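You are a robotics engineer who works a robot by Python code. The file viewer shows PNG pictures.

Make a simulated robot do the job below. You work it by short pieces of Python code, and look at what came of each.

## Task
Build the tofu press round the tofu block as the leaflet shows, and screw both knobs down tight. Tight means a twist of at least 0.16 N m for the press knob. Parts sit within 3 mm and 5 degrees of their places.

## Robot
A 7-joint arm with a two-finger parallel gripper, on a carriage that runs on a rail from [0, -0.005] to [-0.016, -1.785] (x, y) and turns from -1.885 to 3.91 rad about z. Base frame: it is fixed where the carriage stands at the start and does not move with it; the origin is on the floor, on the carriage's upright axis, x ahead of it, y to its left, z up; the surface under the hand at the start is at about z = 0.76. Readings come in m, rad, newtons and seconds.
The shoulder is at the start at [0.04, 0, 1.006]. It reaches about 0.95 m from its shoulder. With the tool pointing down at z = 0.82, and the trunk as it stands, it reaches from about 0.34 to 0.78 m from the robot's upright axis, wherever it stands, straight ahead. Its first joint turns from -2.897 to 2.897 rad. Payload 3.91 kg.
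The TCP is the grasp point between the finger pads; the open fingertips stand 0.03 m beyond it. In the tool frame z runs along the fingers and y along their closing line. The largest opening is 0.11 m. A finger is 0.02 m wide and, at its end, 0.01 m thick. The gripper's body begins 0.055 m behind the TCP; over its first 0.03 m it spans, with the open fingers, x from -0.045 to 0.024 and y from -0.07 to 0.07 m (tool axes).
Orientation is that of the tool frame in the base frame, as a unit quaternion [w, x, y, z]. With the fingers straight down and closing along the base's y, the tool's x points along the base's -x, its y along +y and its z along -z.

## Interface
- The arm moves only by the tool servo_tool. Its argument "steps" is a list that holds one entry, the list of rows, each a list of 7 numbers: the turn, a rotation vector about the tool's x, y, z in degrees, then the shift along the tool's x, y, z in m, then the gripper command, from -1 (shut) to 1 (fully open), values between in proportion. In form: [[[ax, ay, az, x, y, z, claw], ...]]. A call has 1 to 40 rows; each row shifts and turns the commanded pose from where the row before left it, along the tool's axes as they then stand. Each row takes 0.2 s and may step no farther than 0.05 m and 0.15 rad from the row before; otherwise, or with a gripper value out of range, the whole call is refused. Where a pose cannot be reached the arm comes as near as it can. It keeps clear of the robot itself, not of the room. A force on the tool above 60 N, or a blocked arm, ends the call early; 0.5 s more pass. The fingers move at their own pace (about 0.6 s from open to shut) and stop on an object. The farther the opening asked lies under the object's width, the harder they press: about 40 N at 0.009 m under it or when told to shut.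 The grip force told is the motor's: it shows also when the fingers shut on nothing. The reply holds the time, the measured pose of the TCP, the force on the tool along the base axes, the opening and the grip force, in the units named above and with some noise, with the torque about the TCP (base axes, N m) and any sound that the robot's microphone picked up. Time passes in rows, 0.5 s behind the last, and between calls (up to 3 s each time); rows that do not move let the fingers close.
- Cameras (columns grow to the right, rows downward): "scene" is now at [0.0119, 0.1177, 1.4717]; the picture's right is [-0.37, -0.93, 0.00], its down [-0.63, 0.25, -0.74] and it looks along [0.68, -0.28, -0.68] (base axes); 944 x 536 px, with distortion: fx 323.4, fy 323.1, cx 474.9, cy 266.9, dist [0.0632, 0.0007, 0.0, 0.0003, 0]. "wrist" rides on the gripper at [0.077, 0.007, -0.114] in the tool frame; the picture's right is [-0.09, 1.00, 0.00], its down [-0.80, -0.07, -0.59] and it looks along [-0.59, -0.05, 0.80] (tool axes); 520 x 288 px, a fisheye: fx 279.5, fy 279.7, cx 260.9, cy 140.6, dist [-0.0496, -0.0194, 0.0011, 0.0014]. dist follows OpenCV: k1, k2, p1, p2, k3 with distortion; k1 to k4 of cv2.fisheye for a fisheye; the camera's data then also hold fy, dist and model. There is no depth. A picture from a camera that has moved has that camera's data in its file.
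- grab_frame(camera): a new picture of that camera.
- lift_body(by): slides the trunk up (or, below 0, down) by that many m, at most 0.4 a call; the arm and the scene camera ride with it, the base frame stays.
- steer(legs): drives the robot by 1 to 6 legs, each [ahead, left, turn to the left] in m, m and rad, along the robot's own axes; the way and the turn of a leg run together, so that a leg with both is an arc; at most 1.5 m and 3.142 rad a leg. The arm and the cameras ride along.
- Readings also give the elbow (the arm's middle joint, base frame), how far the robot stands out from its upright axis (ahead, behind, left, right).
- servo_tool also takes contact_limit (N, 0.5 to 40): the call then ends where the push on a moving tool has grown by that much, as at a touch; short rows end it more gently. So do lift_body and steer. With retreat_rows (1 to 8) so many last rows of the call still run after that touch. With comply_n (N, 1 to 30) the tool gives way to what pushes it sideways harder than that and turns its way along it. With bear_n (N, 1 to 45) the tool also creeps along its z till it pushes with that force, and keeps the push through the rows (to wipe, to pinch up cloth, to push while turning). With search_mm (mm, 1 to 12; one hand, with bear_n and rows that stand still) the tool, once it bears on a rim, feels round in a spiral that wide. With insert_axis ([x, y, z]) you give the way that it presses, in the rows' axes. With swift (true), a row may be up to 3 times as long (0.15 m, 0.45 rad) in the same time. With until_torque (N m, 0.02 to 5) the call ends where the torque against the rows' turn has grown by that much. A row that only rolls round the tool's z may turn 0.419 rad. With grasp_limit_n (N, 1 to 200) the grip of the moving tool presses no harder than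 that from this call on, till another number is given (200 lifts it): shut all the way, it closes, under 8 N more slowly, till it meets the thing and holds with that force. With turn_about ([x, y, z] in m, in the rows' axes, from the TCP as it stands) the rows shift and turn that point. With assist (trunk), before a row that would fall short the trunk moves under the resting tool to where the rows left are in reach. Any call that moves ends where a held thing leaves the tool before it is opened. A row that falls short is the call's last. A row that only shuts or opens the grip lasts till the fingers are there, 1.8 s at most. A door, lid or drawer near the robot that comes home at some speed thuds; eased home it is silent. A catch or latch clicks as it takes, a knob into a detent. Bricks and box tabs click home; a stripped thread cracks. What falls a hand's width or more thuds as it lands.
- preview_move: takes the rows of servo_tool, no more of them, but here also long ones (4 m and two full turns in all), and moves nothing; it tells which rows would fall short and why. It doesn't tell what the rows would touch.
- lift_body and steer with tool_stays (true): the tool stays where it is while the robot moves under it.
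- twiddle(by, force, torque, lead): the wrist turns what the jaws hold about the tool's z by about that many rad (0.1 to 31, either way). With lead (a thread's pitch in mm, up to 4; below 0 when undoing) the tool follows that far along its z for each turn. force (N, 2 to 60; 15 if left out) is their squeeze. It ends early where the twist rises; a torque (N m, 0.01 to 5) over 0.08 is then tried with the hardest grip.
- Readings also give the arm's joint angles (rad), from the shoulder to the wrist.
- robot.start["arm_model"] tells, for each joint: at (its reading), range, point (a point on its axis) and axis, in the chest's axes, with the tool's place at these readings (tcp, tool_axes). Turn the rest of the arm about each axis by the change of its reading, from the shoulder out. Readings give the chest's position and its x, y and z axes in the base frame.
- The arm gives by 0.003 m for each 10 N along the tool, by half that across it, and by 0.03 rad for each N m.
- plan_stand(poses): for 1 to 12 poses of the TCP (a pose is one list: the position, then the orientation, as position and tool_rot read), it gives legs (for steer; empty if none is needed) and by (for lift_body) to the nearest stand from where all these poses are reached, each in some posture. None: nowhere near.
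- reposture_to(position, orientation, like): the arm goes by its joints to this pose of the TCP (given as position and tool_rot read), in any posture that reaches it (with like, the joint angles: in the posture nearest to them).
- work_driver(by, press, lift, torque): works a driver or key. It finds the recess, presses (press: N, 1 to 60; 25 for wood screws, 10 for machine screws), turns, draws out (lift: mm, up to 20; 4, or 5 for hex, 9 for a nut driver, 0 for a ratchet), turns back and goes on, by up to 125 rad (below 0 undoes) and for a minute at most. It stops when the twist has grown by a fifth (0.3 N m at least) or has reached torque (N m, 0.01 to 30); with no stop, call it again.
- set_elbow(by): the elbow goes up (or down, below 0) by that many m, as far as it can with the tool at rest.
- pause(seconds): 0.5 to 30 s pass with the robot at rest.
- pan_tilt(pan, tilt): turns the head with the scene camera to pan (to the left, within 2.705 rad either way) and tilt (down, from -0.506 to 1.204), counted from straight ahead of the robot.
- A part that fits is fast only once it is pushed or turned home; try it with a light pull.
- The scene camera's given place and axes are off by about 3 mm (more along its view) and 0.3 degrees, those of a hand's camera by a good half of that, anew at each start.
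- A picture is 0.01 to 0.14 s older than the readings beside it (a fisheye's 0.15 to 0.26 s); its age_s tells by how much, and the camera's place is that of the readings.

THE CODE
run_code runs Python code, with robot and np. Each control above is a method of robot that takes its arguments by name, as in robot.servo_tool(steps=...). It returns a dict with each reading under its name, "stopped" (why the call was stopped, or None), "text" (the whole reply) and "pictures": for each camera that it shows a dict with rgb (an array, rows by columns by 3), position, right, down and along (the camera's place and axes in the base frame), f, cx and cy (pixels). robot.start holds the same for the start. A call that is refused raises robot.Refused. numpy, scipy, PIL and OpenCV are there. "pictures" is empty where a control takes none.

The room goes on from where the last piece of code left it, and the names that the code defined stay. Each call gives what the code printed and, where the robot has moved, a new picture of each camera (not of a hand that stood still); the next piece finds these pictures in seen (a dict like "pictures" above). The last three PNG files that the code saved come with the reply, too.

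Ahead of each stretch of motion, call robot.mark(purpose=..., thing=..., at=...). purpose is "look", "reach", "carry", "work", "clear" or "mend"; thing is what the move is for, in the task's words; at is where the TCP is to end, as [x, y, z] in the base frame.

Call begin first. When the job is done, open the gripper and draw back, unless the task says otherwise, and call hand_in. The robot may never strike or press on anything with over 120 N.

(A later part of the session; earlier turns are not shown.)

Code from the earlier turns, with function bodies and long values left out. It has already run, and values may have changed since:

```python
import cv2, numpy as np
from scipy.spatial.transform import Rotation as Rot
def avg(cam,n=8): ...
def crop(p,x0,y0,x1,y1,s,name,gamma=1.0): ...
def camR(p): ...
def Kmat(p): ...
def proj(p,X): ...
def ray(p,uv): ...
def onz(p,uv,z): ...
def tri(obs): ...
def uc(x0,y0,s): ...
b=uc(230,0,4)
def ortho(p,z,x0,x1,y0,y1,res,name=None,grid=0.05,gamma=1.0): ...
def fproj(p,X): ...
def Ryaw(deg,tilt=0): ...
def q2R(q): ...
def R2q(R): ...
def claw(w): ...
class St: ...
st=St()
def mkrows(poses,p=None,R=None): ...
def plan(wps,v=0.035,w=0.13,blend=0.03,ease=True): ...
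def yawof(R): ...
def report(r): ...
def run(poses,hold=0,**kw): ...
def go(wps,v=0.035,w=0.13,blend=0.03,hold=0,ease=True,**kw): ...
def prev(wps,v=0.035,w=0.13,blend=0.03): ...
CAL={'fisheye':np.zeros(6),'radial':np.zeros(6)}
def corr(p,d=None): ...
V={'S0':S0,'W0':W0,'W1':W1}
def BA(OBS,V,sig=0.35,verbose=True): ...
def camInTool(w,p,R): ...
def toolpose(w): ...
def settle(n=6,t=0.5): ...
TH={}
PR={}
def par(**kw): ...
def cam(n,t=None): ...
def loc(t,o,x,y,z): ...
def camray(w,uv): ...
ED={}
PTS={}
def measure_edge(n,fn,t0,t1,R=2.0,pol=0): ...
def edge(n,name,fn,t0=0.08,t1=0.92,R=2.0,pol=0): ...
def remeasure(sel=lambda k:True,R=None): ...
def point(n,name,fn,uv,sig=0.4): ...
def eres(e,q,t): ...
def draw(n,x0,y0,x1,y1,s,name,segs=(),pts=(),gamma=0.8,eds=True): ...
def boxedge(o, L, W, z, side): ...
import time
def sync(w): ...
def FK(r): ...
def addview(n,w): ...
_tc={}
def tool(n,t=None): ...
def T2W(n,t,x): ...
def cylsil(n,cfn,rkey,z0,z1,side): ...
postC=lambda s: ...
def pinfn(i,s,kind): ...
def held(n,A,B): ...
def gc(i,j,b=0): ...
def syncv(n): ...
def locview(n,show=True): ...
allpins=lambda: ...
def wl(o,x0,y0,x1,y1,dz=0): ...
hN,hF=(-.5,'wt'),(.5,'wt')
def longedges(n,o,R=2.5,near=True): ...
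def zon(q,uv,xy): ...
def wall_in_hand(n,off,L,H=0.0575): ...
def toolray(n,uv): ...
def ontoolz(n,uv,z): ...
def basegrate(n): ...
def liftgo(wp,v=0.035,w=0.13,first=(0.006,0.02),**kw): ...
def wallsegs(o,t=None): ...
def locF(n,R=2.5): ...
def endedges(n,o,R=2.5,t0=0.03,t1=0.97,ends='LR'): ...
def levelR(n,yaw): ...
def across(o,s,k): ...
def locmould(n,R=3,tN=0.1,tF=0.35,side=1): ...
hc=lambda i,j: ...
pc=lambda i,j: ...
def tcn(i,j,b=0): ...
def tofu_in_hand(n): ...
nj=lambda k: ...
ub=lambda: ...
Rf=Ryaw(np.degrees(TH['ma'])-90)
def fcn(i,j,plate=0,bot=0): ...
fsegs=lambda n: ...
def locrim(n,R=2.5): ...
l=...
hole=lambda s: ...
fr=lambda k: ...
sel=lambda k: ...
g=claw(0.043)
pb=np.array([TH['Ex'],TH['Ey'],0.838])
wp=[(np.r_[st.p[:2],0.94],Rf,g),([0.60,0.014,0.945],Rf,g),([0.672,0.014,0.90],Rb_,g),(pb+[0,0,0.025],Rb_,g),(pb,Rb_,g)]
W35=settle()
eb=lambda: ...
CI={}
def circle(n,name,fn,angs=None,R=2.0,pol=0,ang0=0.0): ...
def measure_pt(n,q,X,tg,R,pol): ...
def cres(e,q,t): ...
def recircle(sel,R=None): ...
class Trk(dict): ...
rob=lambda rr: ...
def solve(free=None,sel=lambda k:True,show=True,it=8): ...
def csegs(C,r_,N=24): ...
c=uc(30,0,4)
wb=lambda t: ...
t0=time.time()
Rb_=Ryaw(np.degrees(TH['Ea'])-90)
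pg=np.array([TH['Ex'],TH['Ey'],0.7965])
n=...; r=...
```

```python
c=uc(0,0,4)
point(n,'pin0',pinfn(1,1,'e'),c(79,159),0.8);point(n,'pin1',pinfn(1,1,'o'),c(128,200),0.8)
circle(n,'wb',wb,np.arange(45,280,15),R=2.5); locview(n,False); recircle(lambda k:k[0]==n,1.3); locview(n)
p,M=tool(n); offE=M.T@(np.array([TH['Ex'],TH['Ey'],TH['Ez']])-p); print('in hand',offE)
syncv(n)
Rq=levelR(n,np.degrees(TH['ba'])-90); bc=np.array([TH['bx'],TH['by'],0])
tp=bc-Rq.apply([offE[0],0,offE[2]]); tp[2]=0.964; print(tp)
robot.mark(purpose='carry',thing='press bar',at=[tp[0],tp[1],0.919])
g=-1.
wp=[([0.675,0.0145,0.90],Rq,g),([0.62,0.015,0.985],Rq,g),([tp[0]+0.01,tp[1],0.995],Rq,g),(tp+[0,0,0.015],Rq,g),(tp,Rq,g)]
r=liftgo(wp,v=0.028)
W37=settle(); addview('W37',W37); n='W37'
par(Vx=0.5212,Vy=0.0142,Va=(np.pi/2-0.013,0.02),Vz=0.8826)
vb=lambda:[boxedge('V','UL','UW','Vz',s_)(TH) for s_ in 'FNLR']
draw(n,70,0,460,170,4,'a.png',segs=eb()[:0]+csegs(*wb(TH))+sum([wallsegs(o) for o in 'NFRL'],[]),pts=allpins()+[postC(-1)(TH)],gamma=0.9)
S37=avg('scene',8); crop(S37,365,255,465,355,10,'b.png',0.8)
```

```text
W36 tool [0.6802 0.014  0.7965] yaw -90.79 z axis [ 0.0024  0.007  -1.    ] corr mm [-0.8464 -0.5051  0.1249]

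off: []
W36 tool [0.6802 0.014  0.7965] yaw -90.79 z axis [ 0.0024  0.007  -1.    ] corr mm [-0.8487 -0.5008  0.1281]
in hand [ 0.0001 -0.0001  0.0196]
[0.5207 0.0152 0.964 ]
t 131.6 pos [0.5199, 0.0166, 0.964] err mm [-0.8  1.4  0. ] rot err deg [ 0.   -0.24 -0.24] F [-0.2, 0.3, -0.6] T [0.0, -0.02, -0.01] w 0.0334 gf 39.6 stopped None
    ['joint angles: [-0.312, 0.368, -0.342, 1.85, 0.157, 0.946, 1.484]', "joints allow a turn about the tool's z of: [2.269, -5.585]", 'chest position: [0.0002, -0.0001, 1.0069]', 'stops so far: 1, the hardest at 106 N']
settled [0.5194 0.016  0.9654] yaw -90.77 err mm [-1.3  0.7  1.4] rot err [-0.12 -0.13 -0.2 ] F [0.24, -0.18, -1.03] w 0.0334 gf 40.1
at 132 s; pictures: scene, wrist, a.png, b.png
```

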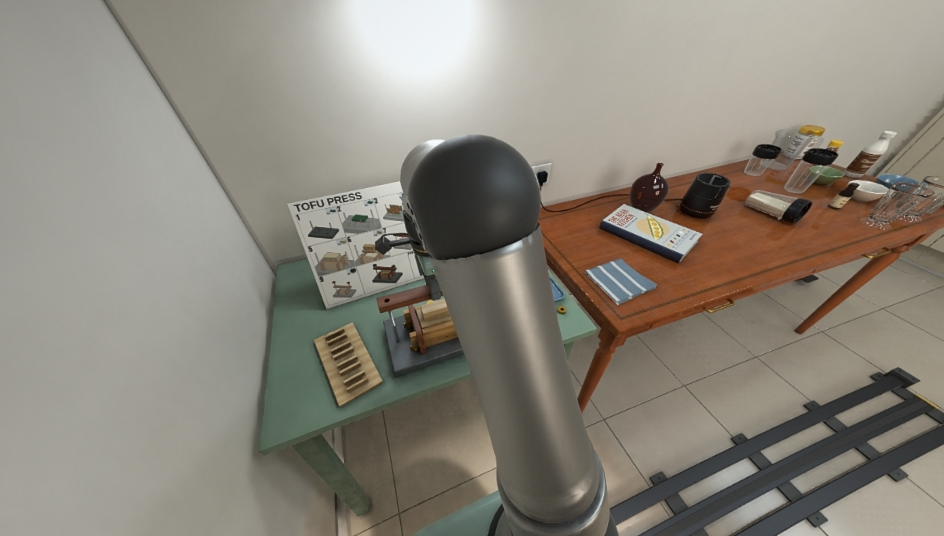

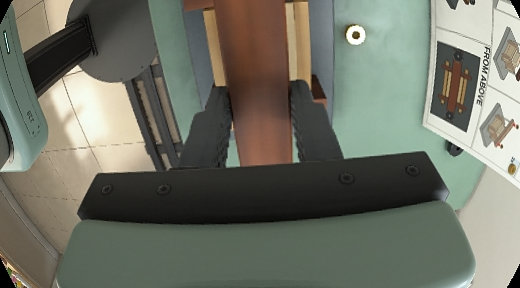

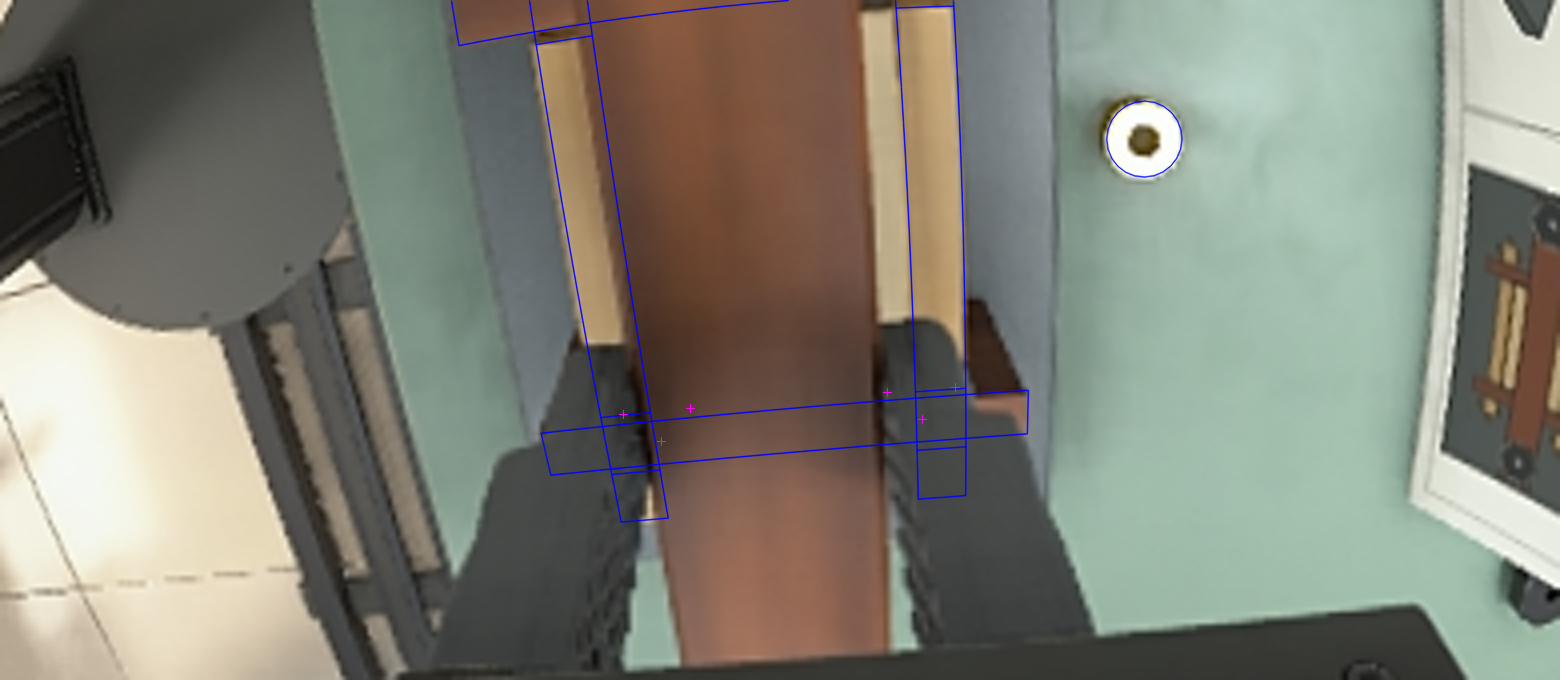

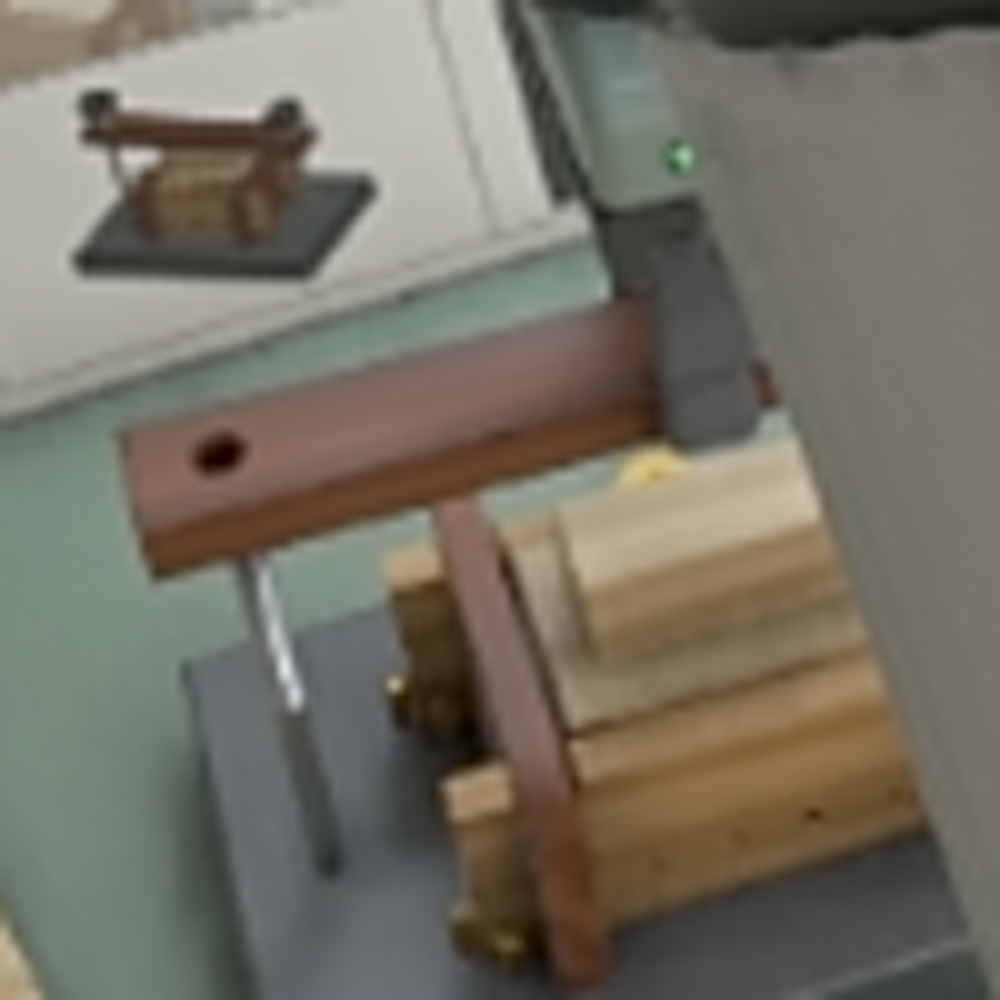

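```python
edge(n,'Nout',wl('N',hN,(-1,'n1'),hN,(1,'n1')),0.25,0.95,2.5);edge(n,'Fout',wl('F',hF,(-1,'n1'),hF,(1,'n1')),0.25,0.95,2.5);edge(n,'Fin',wl('F',hN,(-1,'n1'),hN,(1,'n1')),0.25,0.95,2)
edge(n,'Lin1',wl('L',hN,(-.5,'eL'),hN,(.5,'eL')),0.87,0.98,2);edge(n,'Rin',wl('R',hF,(-.5,'eL'),hF,(.5,'eL')),0.01,0.09,2)
edge(n,'Nn1',across('N',1,'n1'),0.2,0.7,1.5);edge(n,'Fn1',across('F',1,'n1'),0.2,0.8,1.5)
edge(n,'baseN',boxedge('b','bL','bW','bz','N'),0.25,0.65,2.5); circle(n,'wb',wb,R=2)
locview(n,False); remeasure(lambda k:k[0]==n,1.3); recircle(lambda k:k[0]==n,1.3); locview(n)
hl_=T2W(n,TH,[offE[0]+0.1046,0,offE[2]]); hr_=T2W(n,TH,[offE[0]-0.1046,0,offE[2]])
print('holes',hl_,hr_,'posts',postC(1)(TH),postC(-1)(TH))
# bar yaw in the hand
par(ex=(0.0001,0.0001),ey=(0.,0.0005),ea=(0.,0.01),ez=(0.0196,0.0005),eW=(0.0336,0.001))
bcn=lambda i,j:(lambda t:loc(t,'e',i*0.1239,j*t['eW']/2,t['ez']))
edge(n,'ey+',held(n,bcn(1,1),bcn(-1,1)),0.27,0.62,2);edge(n,'ey-',held(n,bcn(1,-1),bcn(-1,-1)),0.27,0.62,2)
solve(lambda k:k in('ey','ea','eW'),lambda k:k[0]==n and k[1][:2]=='ey')
addview('S37',S37)
segs=[held(n,bcn(*A),bcn(*B))(TH) for A,B in(((1,1),(-1,1)),((1,-1),(-1,-1)),((1,1),(1,-1)))]+[(loc(TH,'b',0,TH['postD'],0.79),postC(1)(TH))]
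draw('S37',370,285,420,345,17,'a.png',segs=segs+csegs(hl_,0.005),pts=[hl_])
draw(n,150,0,380,170,6,'b.png')
```

```text
W37 tool [0.52  0.016 0.964] yaw -90.75 z axis [ 0.0026  0.0053 -1.    ] corr mm [ 0.5898  0.0652 -1.3753]

off: []
W37 tool [0.52  0.016 0.964] yaw -90.75 z axis [ 0.0026  0.0054 -1.    ] corr mm [ 0.5977  0.0507 -1.4199]
holes [0.5214 0.1208 0.945 ] [ 0.5187 -0.0884  0.9438] posts [0.5217 0.1202 0.9187] [ 0.5196 -0.0892  0.9187]
ey 0.0±0.1; ea -0.1±2.9; eW 33.6±0.2
off: []
at 132 s; pictures: a.png, b.png
```

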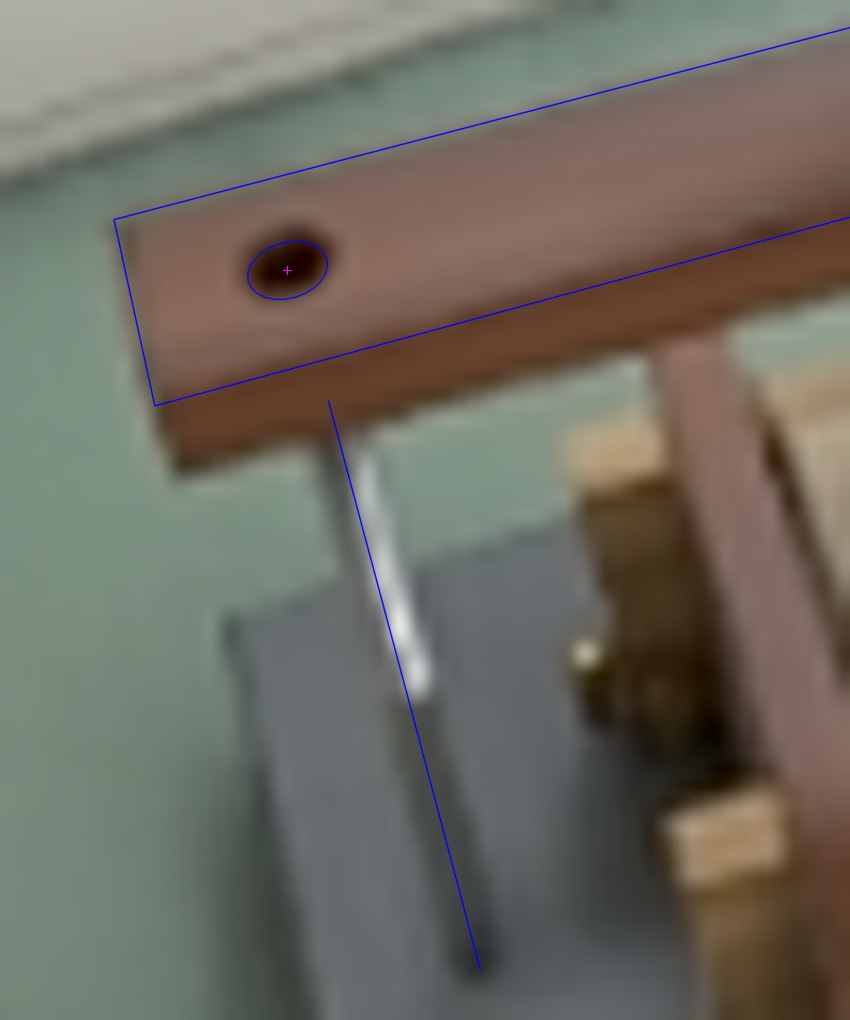

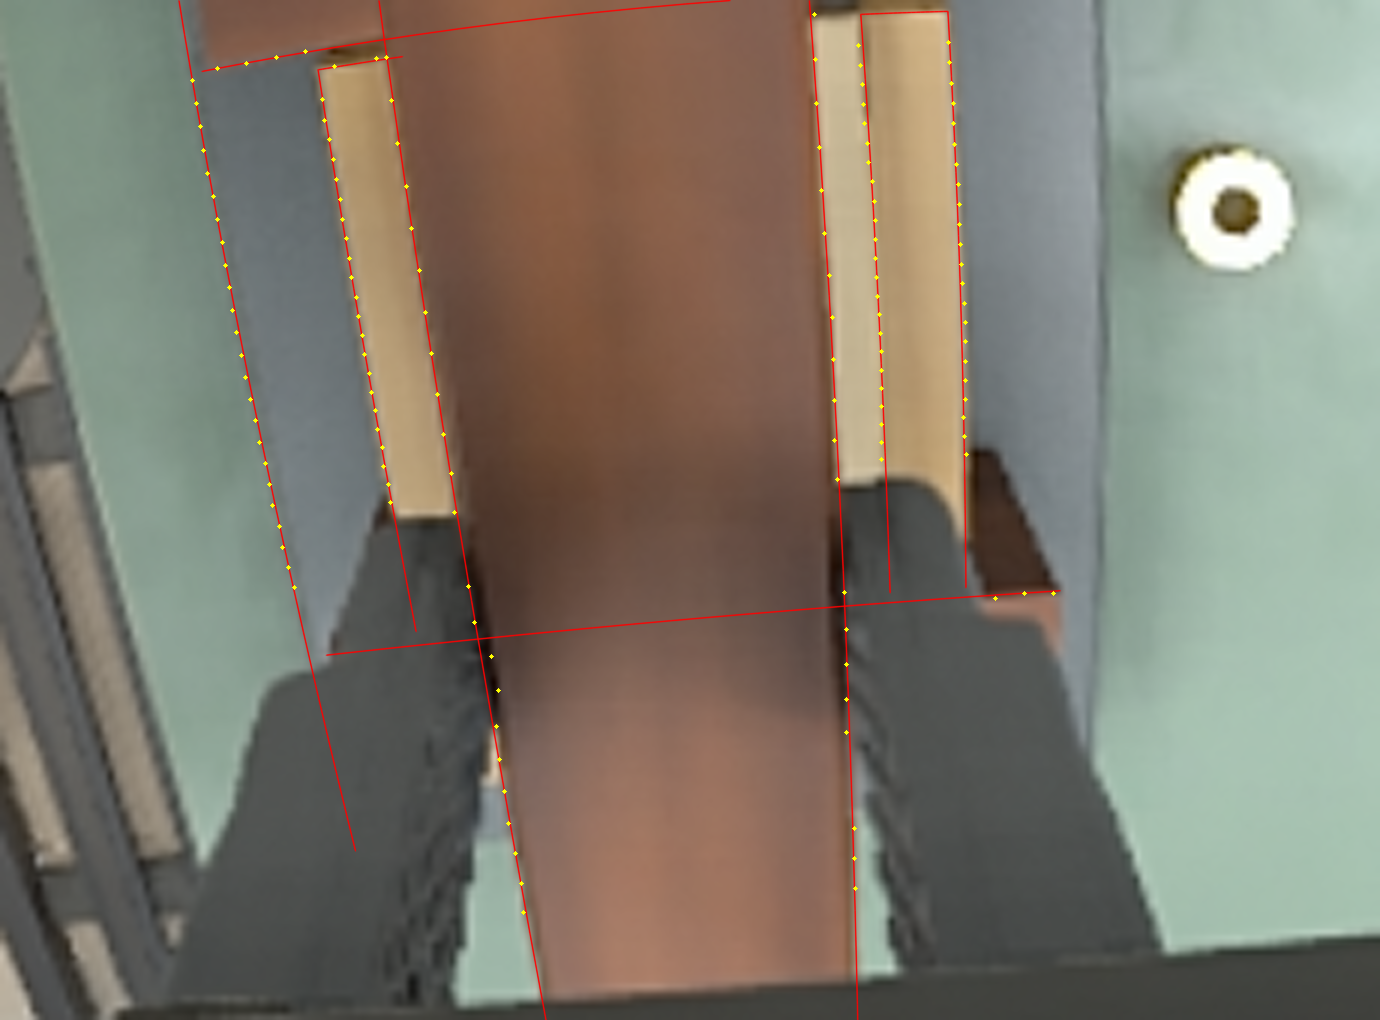

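```python
syncv(n)
tp=st.p[:2]+np.array([0.0005,-0.0005]); Rq2=Rot.from_euler('z',0.13,degrees=True)*st.R
ps=[(np.r_[tp,z],Rq2,-1.) for z in (0.960,0.957,0.955,0.953,0.951,0.948,0.944,0.939,0.934,0.929,0.925,0.922,0.920,0.9185,0.917,0.9155,0.914)]
r=run(ps,contact_limit=5)
W38=settle(); addview('W38',W38)
S38=avg('scene',8); crop(S38,365,255,465,355,10,'b.png',0.8)
```

```text
t 135.8 pos [0.5209, 0.017, 0.9186] err mm [0.4 1.5 4.6] rot err deg [-0.07  0.07  0.05] F [0.0, -0.3, 0.4] T [-0.01, -0.01, 0.0] w 0.0334 gf 40.3 stopped stopped in row 16: the force on the tool changed by as much as was asked; the commanded pose now lies on the row's line, as far along as the tool got
    ['joint angles: [-0.297, 0.436, -0.325, 1.89, 0.19, 0.843, 1.456]', "joints allow a turn about the tool's z of: [2.269, -5.585]", 'chest position: [0.0003, -0.0001, 1.0068]', 'stops so far: 1, the hardest at 106 N', "stopped in row 16: the force on the tool changed by as much as was asked; the commanded pose now lies on the row's line, as far along as the tool got"]
settled [0.521  0.0162 0.9199] yaw -90.57 err mm [ 0.1 -0.8  1.3] rot err [ 0.08 -0.04 -0.01] F [0.03, -0.05, 0.59] w 0.0334 gf 40.0
at 136 s; pictures: scene, wrist, b.png
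```

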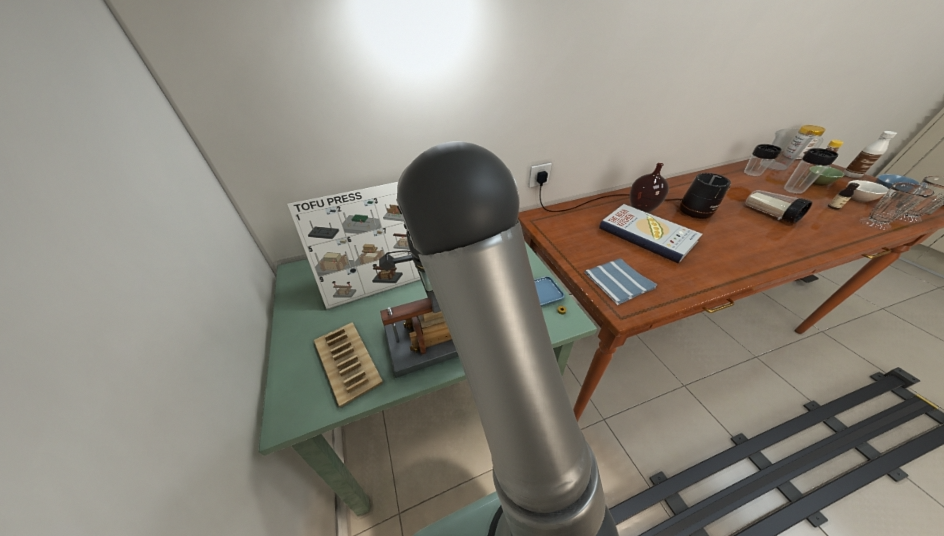

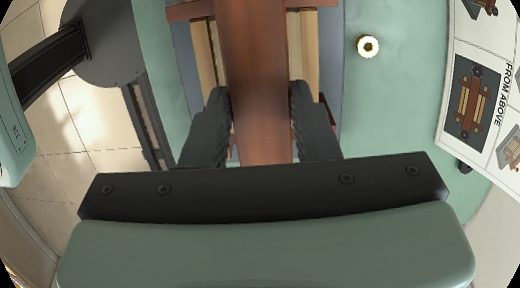

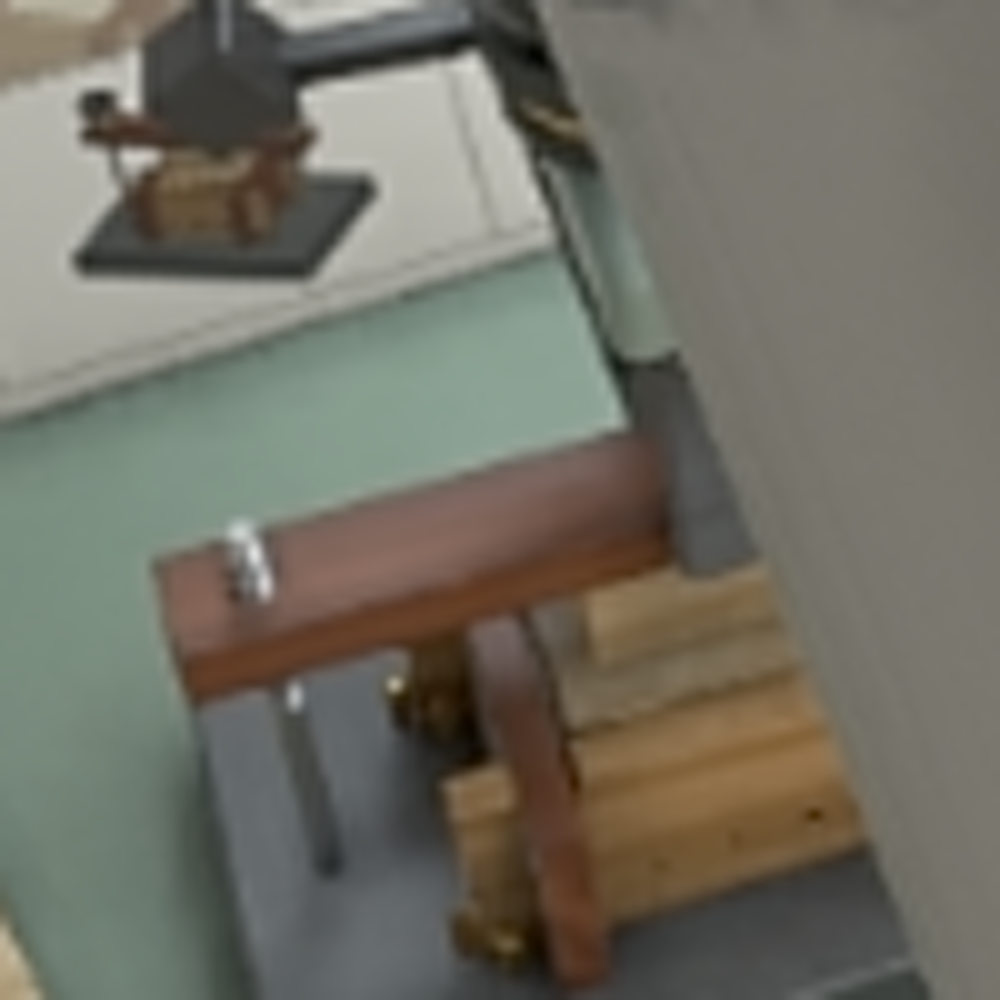

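```python
st.p=np.array([0.5208,0.016,0.9192]); st.R=V['W38']['tR']; g=claw(0.046)
robot.mark(purpose='clear',thing='press bar',at=[0.521,0.016,0.95])
r=run([(st.p.copy(),st.R,g)])
Rw2=Ryaw(-5,-7); tip=lambda T,R:np.array(T)-R.apply([0,0,0.03])
wbc=np.array([TH['wbx'],TH['wby']]); ph=tip(np.r_[wbc,0.80],Rw2); g2=claw(0.040)
robot.mark(purpose='reach',thing='washer',at=list(tip(np.r_[wbc,0.763],Rw2)))
wp=[(np.r_[st.p[:2],0.955],st.R,g),([0.59,0.012,0.96],Ryaw(-50,-3),g),([0.64,0.007,0.91],Ryaw(-12,-7),g2),(ph+[0,0,0.03],Rw2,g2),(ph,Rw2,g2)]
prev(wp); r=go(wp,v=0.03)
W39=settle(); addview('W39',W39); n='W39'
circle(n,'wb',wb,R=5); locview(n,False); recircle(lambda k:k[0]==n,1.5); locview(n)
draw(n,130,0,400,170,5,'a.png',segs=csegs(*wb(TH))+[boxedge('b','bL','bW','bz','F')(TH)])
S39=avg('scene',6); crop(S39,365,230,505,370,7,'b.png',0.8)
```

```text
t 136.9 pos [0.5209, 0.017, 0.9185] err mm [ 0.1  1.  -0.7] rot err deg [-0.08  0.04  0.01] F [0.1, -0.5, 0.8] T [0.05, -0.04, -0.03] w 0.0459 gf 0.1 stopped None
    ['mean force: [-0.08, -0.02, 0.07]', 'joint angles: [-0.297, 0.436, -0.325, 1.89, 0.19, 0.841, 1.456]', "joints allow a turn about the tool's z of: [2.269, -5.585]", 'chest position: [0.0003, -0.0001, 1.0068]', 'stops so far: 1, the hardest at 106 N']
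every row is in reach
t 140.5 pos [0.6354, 0.0079, 0.8308] err mm [-0.3  1.6  1. ] rot err deg [0.07 0.57 0.06] F [0.3, 0.4, 0.1] T [0.0, 0.03, -0.01] w 0.0403 gf 0.0 stopped None
    ['joint angles: [-0.009, 0.867, 0.0, 1.361, 0.014, 1.042, 0.089]', "joints allow a turn about the tool's z of: [3.491, -3.665]", 'chest position: [0.0003, -0.0001, 1.0069]', 'stops so far: 1, the hardest at 106 N']
settled [0.6365 0.0081 0.831 ] yaw -5.06 err mm [0.8 1.7 1.3] rot err [-0.01  0.35 -0.05] F [-0.5, -0.4, 0.28] w 0.0403 gf 0.1
W39 tool [0.6362 0.0079 0.831 ] yaw -5.06 z axis [-0.1276  0.0105 -0.9918] corr mm [-0.2773 -0.1928 -0.025 ]

off: []
W39 tool [0.6362 0.0079 0.831 ] yaw -5.06 z axis [-0.1276  0.0105 -0.9918] corr mm [-0.2809 -0.1846 -0.0244]
at 141 s; pictures: scene, wrist, a.png, b.png
```

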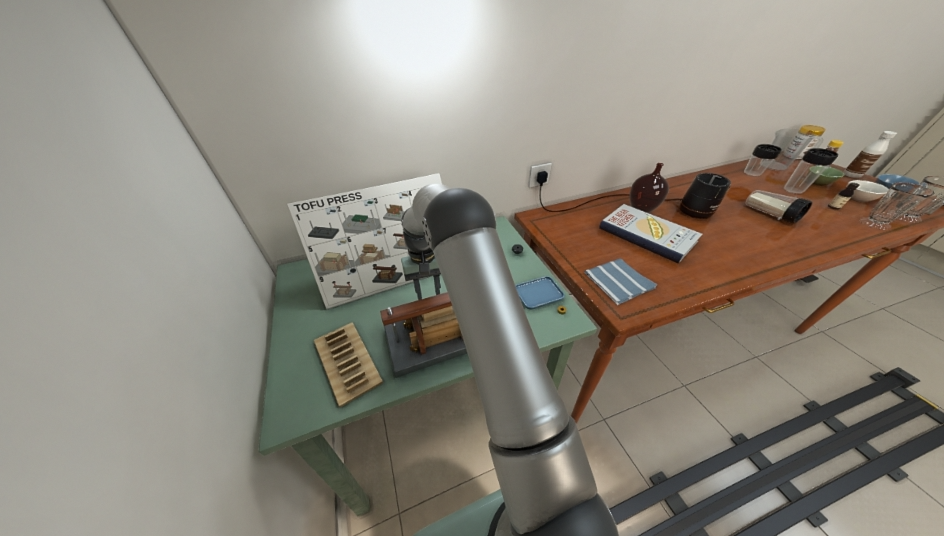

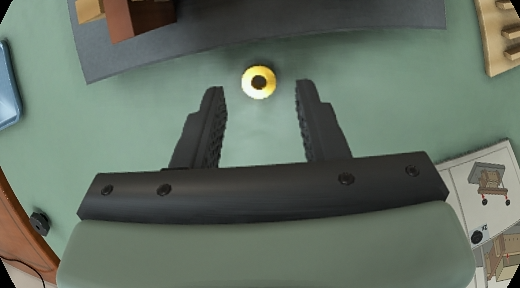

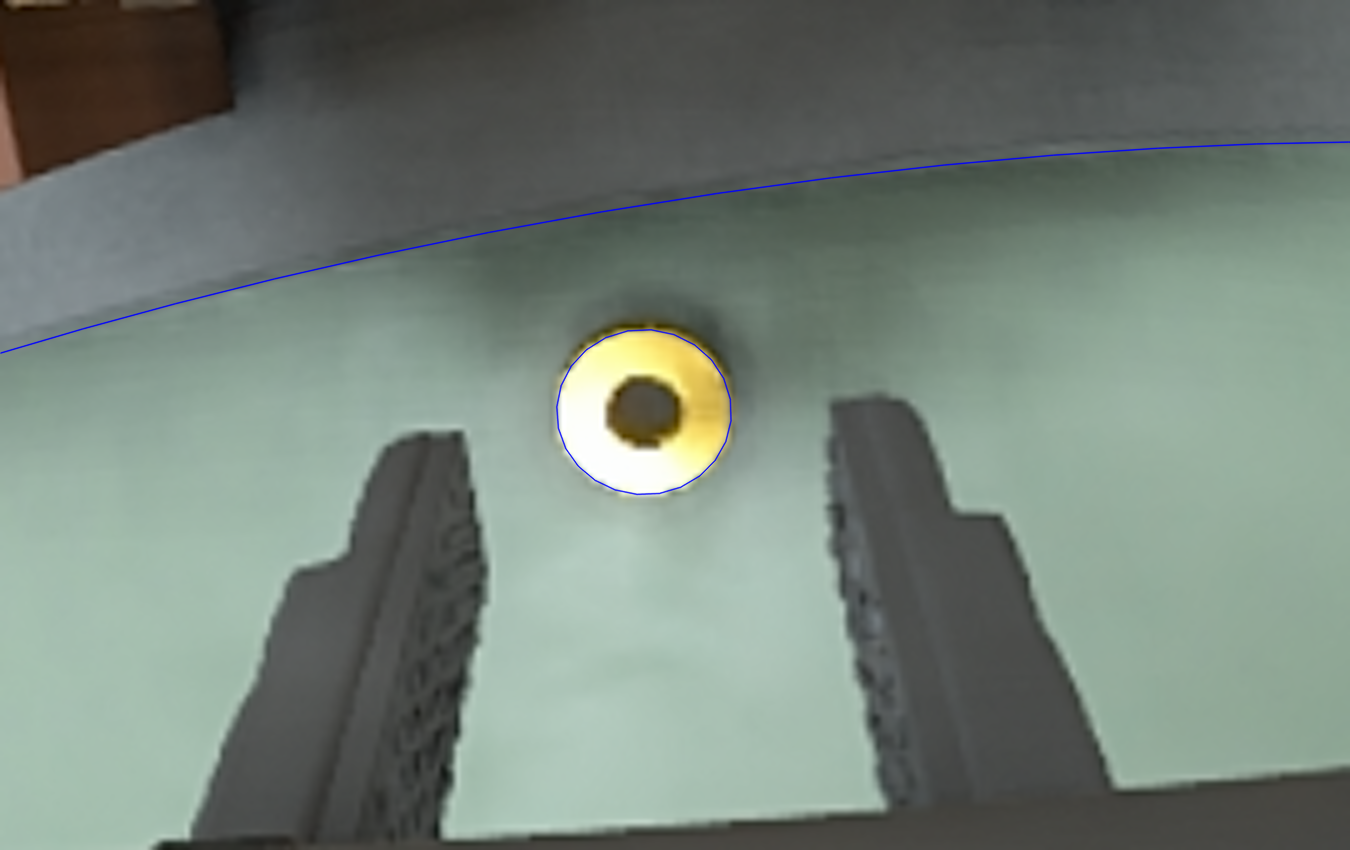

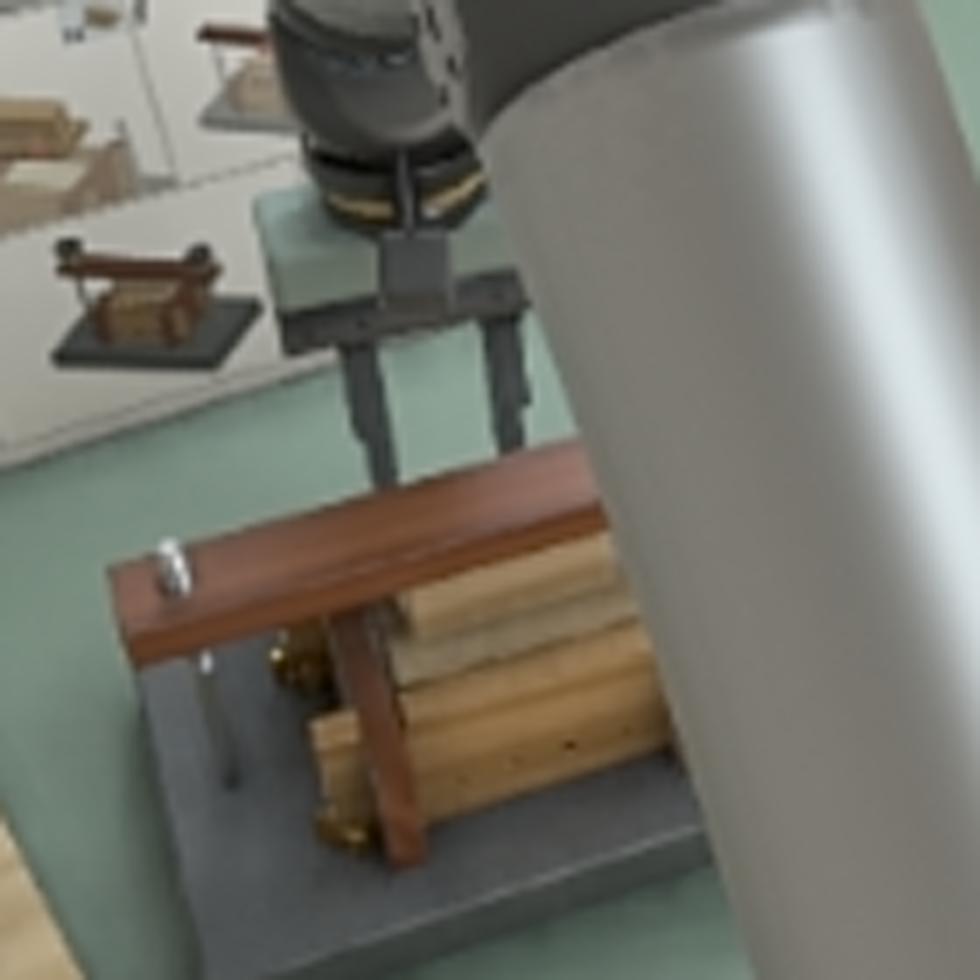

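```python
syncv(n)
pg=tip(np.r_[wbc,0.7630],Rw2)+[0.0003,0.0003,0]
ps=[(pg+[0,0,d],Rw2,claw(0.036)) for d in (0.031,0.024,0.017,0.011,0.006,0.003,0.001,0)]
r=run(ps,contact_limit=4)
if abs(r['position'][2]-pg[2])<0.003:
    if r['stopped']: st.p=np.r_[pg[:2],r['position'][2]]; st.R=Rw2
    r=run([(st.p.copy(),Rw2,claw(0.017))])
    W40=settle(); addview('W40',W40); n='W40'
    draw(n,180,40,340,160,8,'a.png',segs=csegs(*wb(TH)))
```

```text
t 143.4 pos [0.6354, 0.0063, 0.7903] err mm [-0.6 -0.3 -2.5] rot err deg [-0.19  0.01 -0.04] F [-0.9, 0.5, 0.0] T [0.0, 0.03, -0.03] w 0.0365 gf 0.1 stopped None
    ['joint angles: [-0.009, 0.923, -0.002, 1.372, 0.012, 0.965, 0.087]', "joints allow a turn about the tool's z of: [3.491, -3.665]", 'chest position: [0.0003, -0.0001, 1.0069]', 'stops so far: 1, the hardest at 106 N']
t 144.2 pos [0.6353, 0.0064, 0.7903] err mm [-0.7 -0.2 -2.5] rot err deg [-0.19  0.01 -0.04] F [0.8, 0.0, 0.4] T [-0.02, -0.03, 0.0] w 0.0229 gf 24.0 stopped None
    ['mean force: [0.09, 0.02, -0.27]', 'joint angles: [-0.009, 0.923, -0.002, 1.374, 0.012, 0.965, 0.087]', "joints allow a turn about the tool's z of: [3.491, -3.665]", 'chest position: [0.0003, -0.0001, 1.0068]', 'stops so far: 1, the hardest at 106 N']
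settled [0.636  0.0063 0.7915] yaw -4.93 err mm [ 0.  -0.4 -1.3] rot err [-0.12 -0.08  0.08] F [0.15, 0.52, 0.15] w 0.0229 gf 24.1
at 145 s; pictures: scene, wrist, a.png
```

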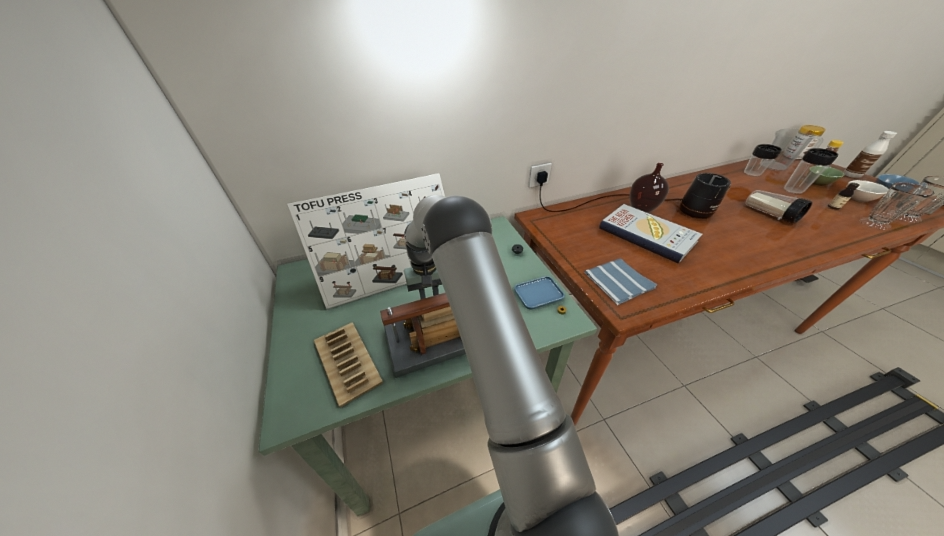

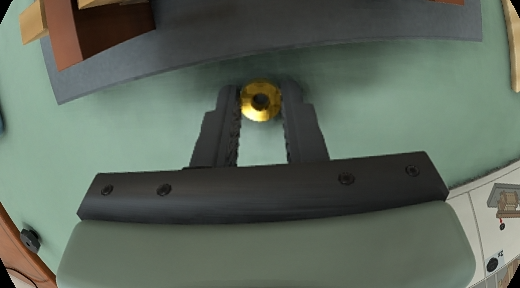

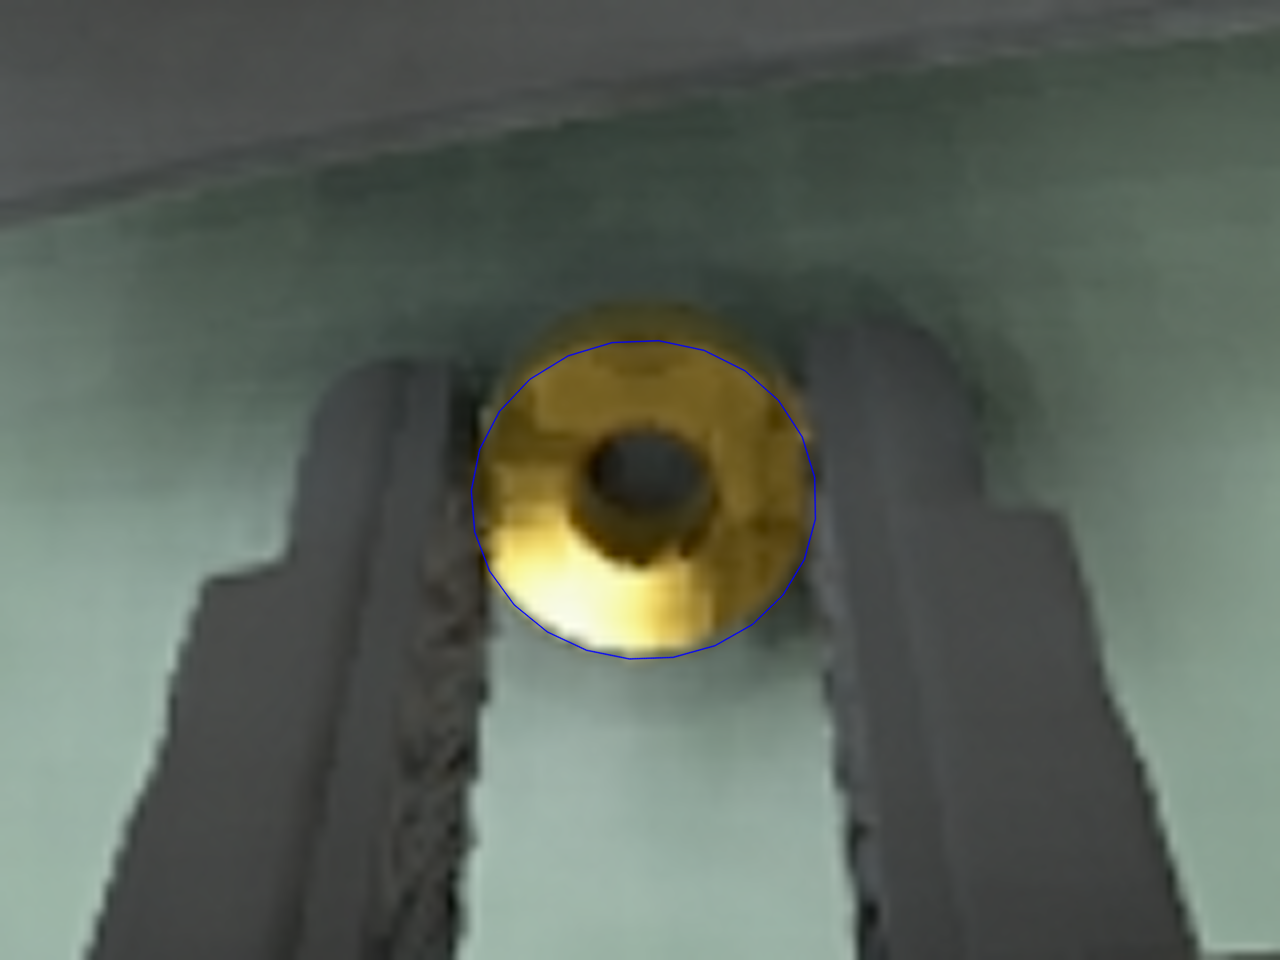

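```python
circle(n,'wb',wb,np.r_[np.arange(-60,61,10),np.arange(150,211,10)],R=2); locview(n)
p,M=tool(n); offW=M.T@(wb(TH)[0]-p); axW=M.T@np.array([0,0,-1.]); print('in hand',offW,axW)
syncv(n); Rw2h=st.R
PL_=postC(1)(TH); PR_=postC(-1)(TH)
tp=np.r_[PL_[:2],0.945]-Rw2h.apply(offW)
robot.mark(purpose='carry',thing='washer',at=list(np.r_[PL_[:2],0.9085]-Rw2h.apply(offW)))
g=st.g
wp=[([0.638,0.012,0.90],Rw2h,g),([0.605,0.055,0.985],Rw2h,g),(tp+[0.008,-0.006,0.03],Rw2h,g),(tp,Rw2h,g)]
r=liftgo(wp,v=0.03)
W41=settle(); addview('W41',W41); n='W41'
par(Gx=TH['bx'],Gy=TH['by'],Ga=(TH['ba'],0.02),Gz=0.899)
gb=lambda:[boxedge('G','EL','EW','Gz',s_)(TH) for s_ in 'FNLR']
draw(n,110,0,400,170,5,'a.png',segs=gb()+csegs(PL_,0.004)+csegs(T2W(n,TH,offW),0.012)+[boxedge('b','bL','bW','bz','L')(TH)]+wallsegs('L')+wallsegs('N'),pts=allpins())
```

```text
off: []
W40 tool [0.6363 0.0063 0.7922] yaw -4.93 z axis [-0.1198  0.0084 -0.9928] corr mm [0.2206 0.0547 0.6401]
in hand [0.0013 0.     0.0237] [-0.1201  0.002   0.9928]
t 148.0 pos [0.5242, 0.1195, 0.9667] err mm [-1.7 -0.3 -1.7] rot err deg [-0.07  0.1  -0.12] F [0.0, -0.6, 0.4] T [0.01, -0.01, 0.03] w 0.0229 gf 24.0 stopped None
    ['joint angles: [-0.199, 0.452, 0.038, 1.688, 0.021, 1.119, 0.312]', "joints allow a turn about the tool's z of: [3.491, -4.189]", 'chest position: [0.0002, -0.0001, 1.0069]', 'stops so far: 1, the hardest at 106 N']
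settled [0.5267 0.1192 0.9673] yaw -5.06 err mm [ 0.8 -0.6 -1.2] rot err [-0.04 -0.11 -0.13] F [0.08, -0.34, 0.08] w 0.0229 gf 23.5
at 148 s; pictures: scene, wrist, a.png
```

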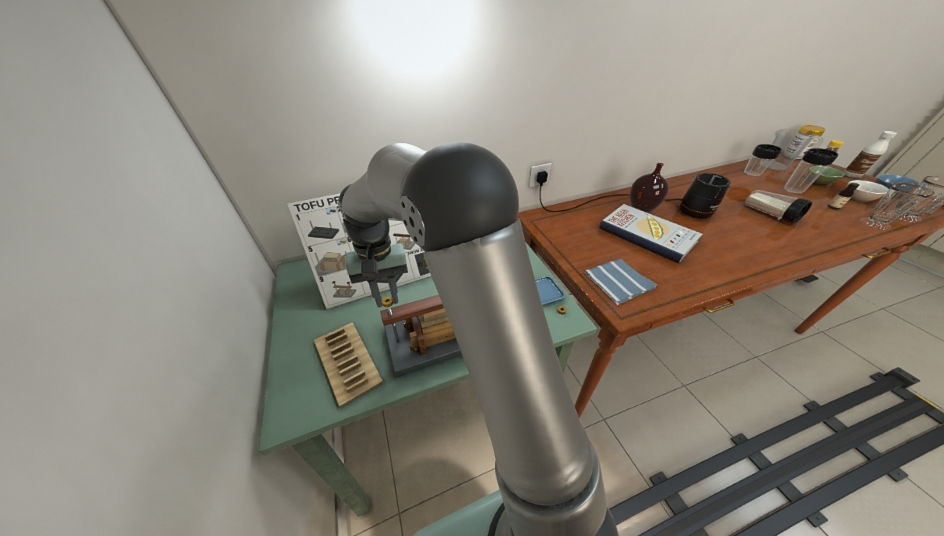

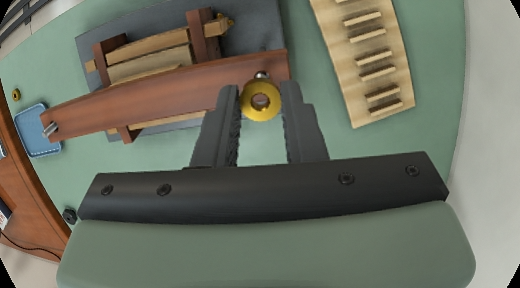

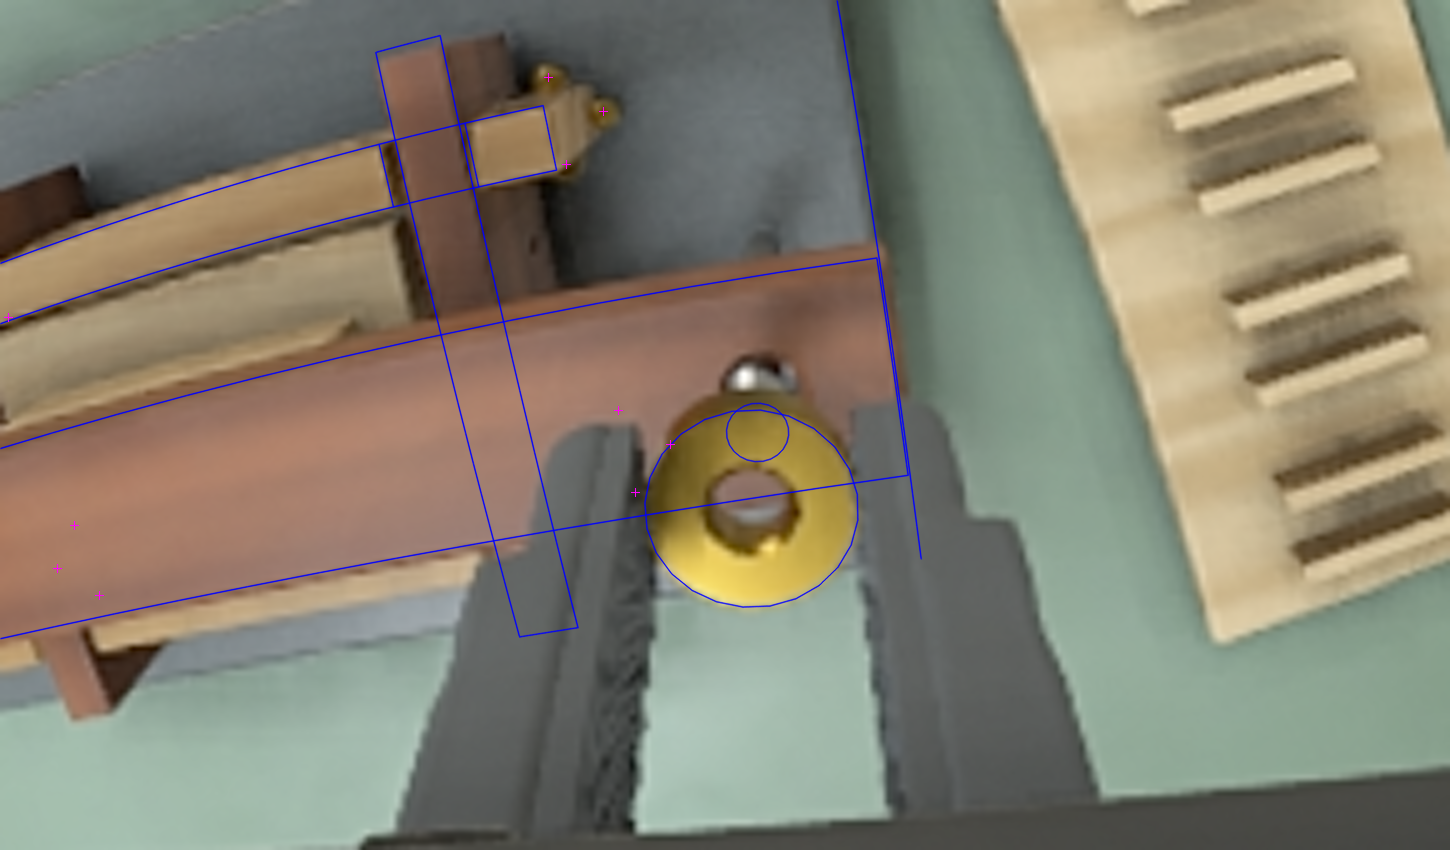

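```python
c=uc(110,0,5)
point(n,'pin0',pinfn(-1,1,'o'),c(548,79),0.5);point(n,'pin1',pinfn(-1,1,'e'),c(603,113),0.5)
edge(n,'NsF',wl('N',hF,(-1,'n1'),hF,(1,'n1')),0.05,0.95,2);edge(n,'NendL',across('N',1,'lL'),0.25,0.75,2);edge(n,'NendR',across('N',-1,'lL'),0.25,0.75,2)
edge(n,'Lin',wl('L',hN,(-.5,'eL'),hN,(.5,'eL')),0.55,0.98,2);edge(n,'Lout',wl('L',hF,(-.5,'eL'),hF,(.5,'eL')),0.75,0.98,2)
edge(n,'baseL',boxedge('b','bL','bW','bz','L'),0.1,0.45,2);edge(n,'baseN',boxedge('b','bL','bW','bz','N'),0.05,0.6,2)
edge(n,'FsF',wl('F',hF,(-1,'n1'),hF,(1,'n1')),0.05,0.7,2.5)
locview(n,False); remeasure(lambda k:k[0]==n,1.3); locview(n)
crop(W41,30,95,80,155,14,'b.png',0.8); crop(W41,230,55,300,130,13,'c.png',0.8)
TH['Gz']=0.901
for s_,t0,t1 in (('F',0.03,0.68),('L',0.05,0.55),('R',0.1,0.9)): edge(n,'G'+s_,boxedge('G','EL','EW','Gz',s_),t0,t1,R=2.5)
edge(n,'GN',boxedge('G','EL','EW','Gz','N'),0.05,0.95,R=1.5)
solve(lambda k:k[0]=='G',lambda k:k[0]==n)
draw(n,20,0,320,170,5,'a.png',segs=csegs(PL_,0.004)+csegs(PR_,0.004)+csegs(np.r_[PL_[:2],TH['Gz']],0.004))
print('washer',T2W(n,TH,offW),PL_)
```

```text
W41 tool [0.5263 0.1193 0.9677] yaw -5.06 z axis [-0.1181  0.0077 -0.993 ] corr mm [-0.3581  0.0541  0.4188]

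off: []
W41 tool [0.5263 0.1193 0.9675] yaw -5.06 z axis [-0.1181  0.0076 -0.993 ] corr mm [-0.3248  0.0497  0.2893]
Gx 521.3±0.2; Gy 15.7±0.1; Ga -4.8±2.6; Gz 899.9±0.3
off: []
washer [0.5222 0.1196 0.9441] [0.5217 0.1202 0.9187]
at 148 s; pictures: b.png, c.png, a.png
```

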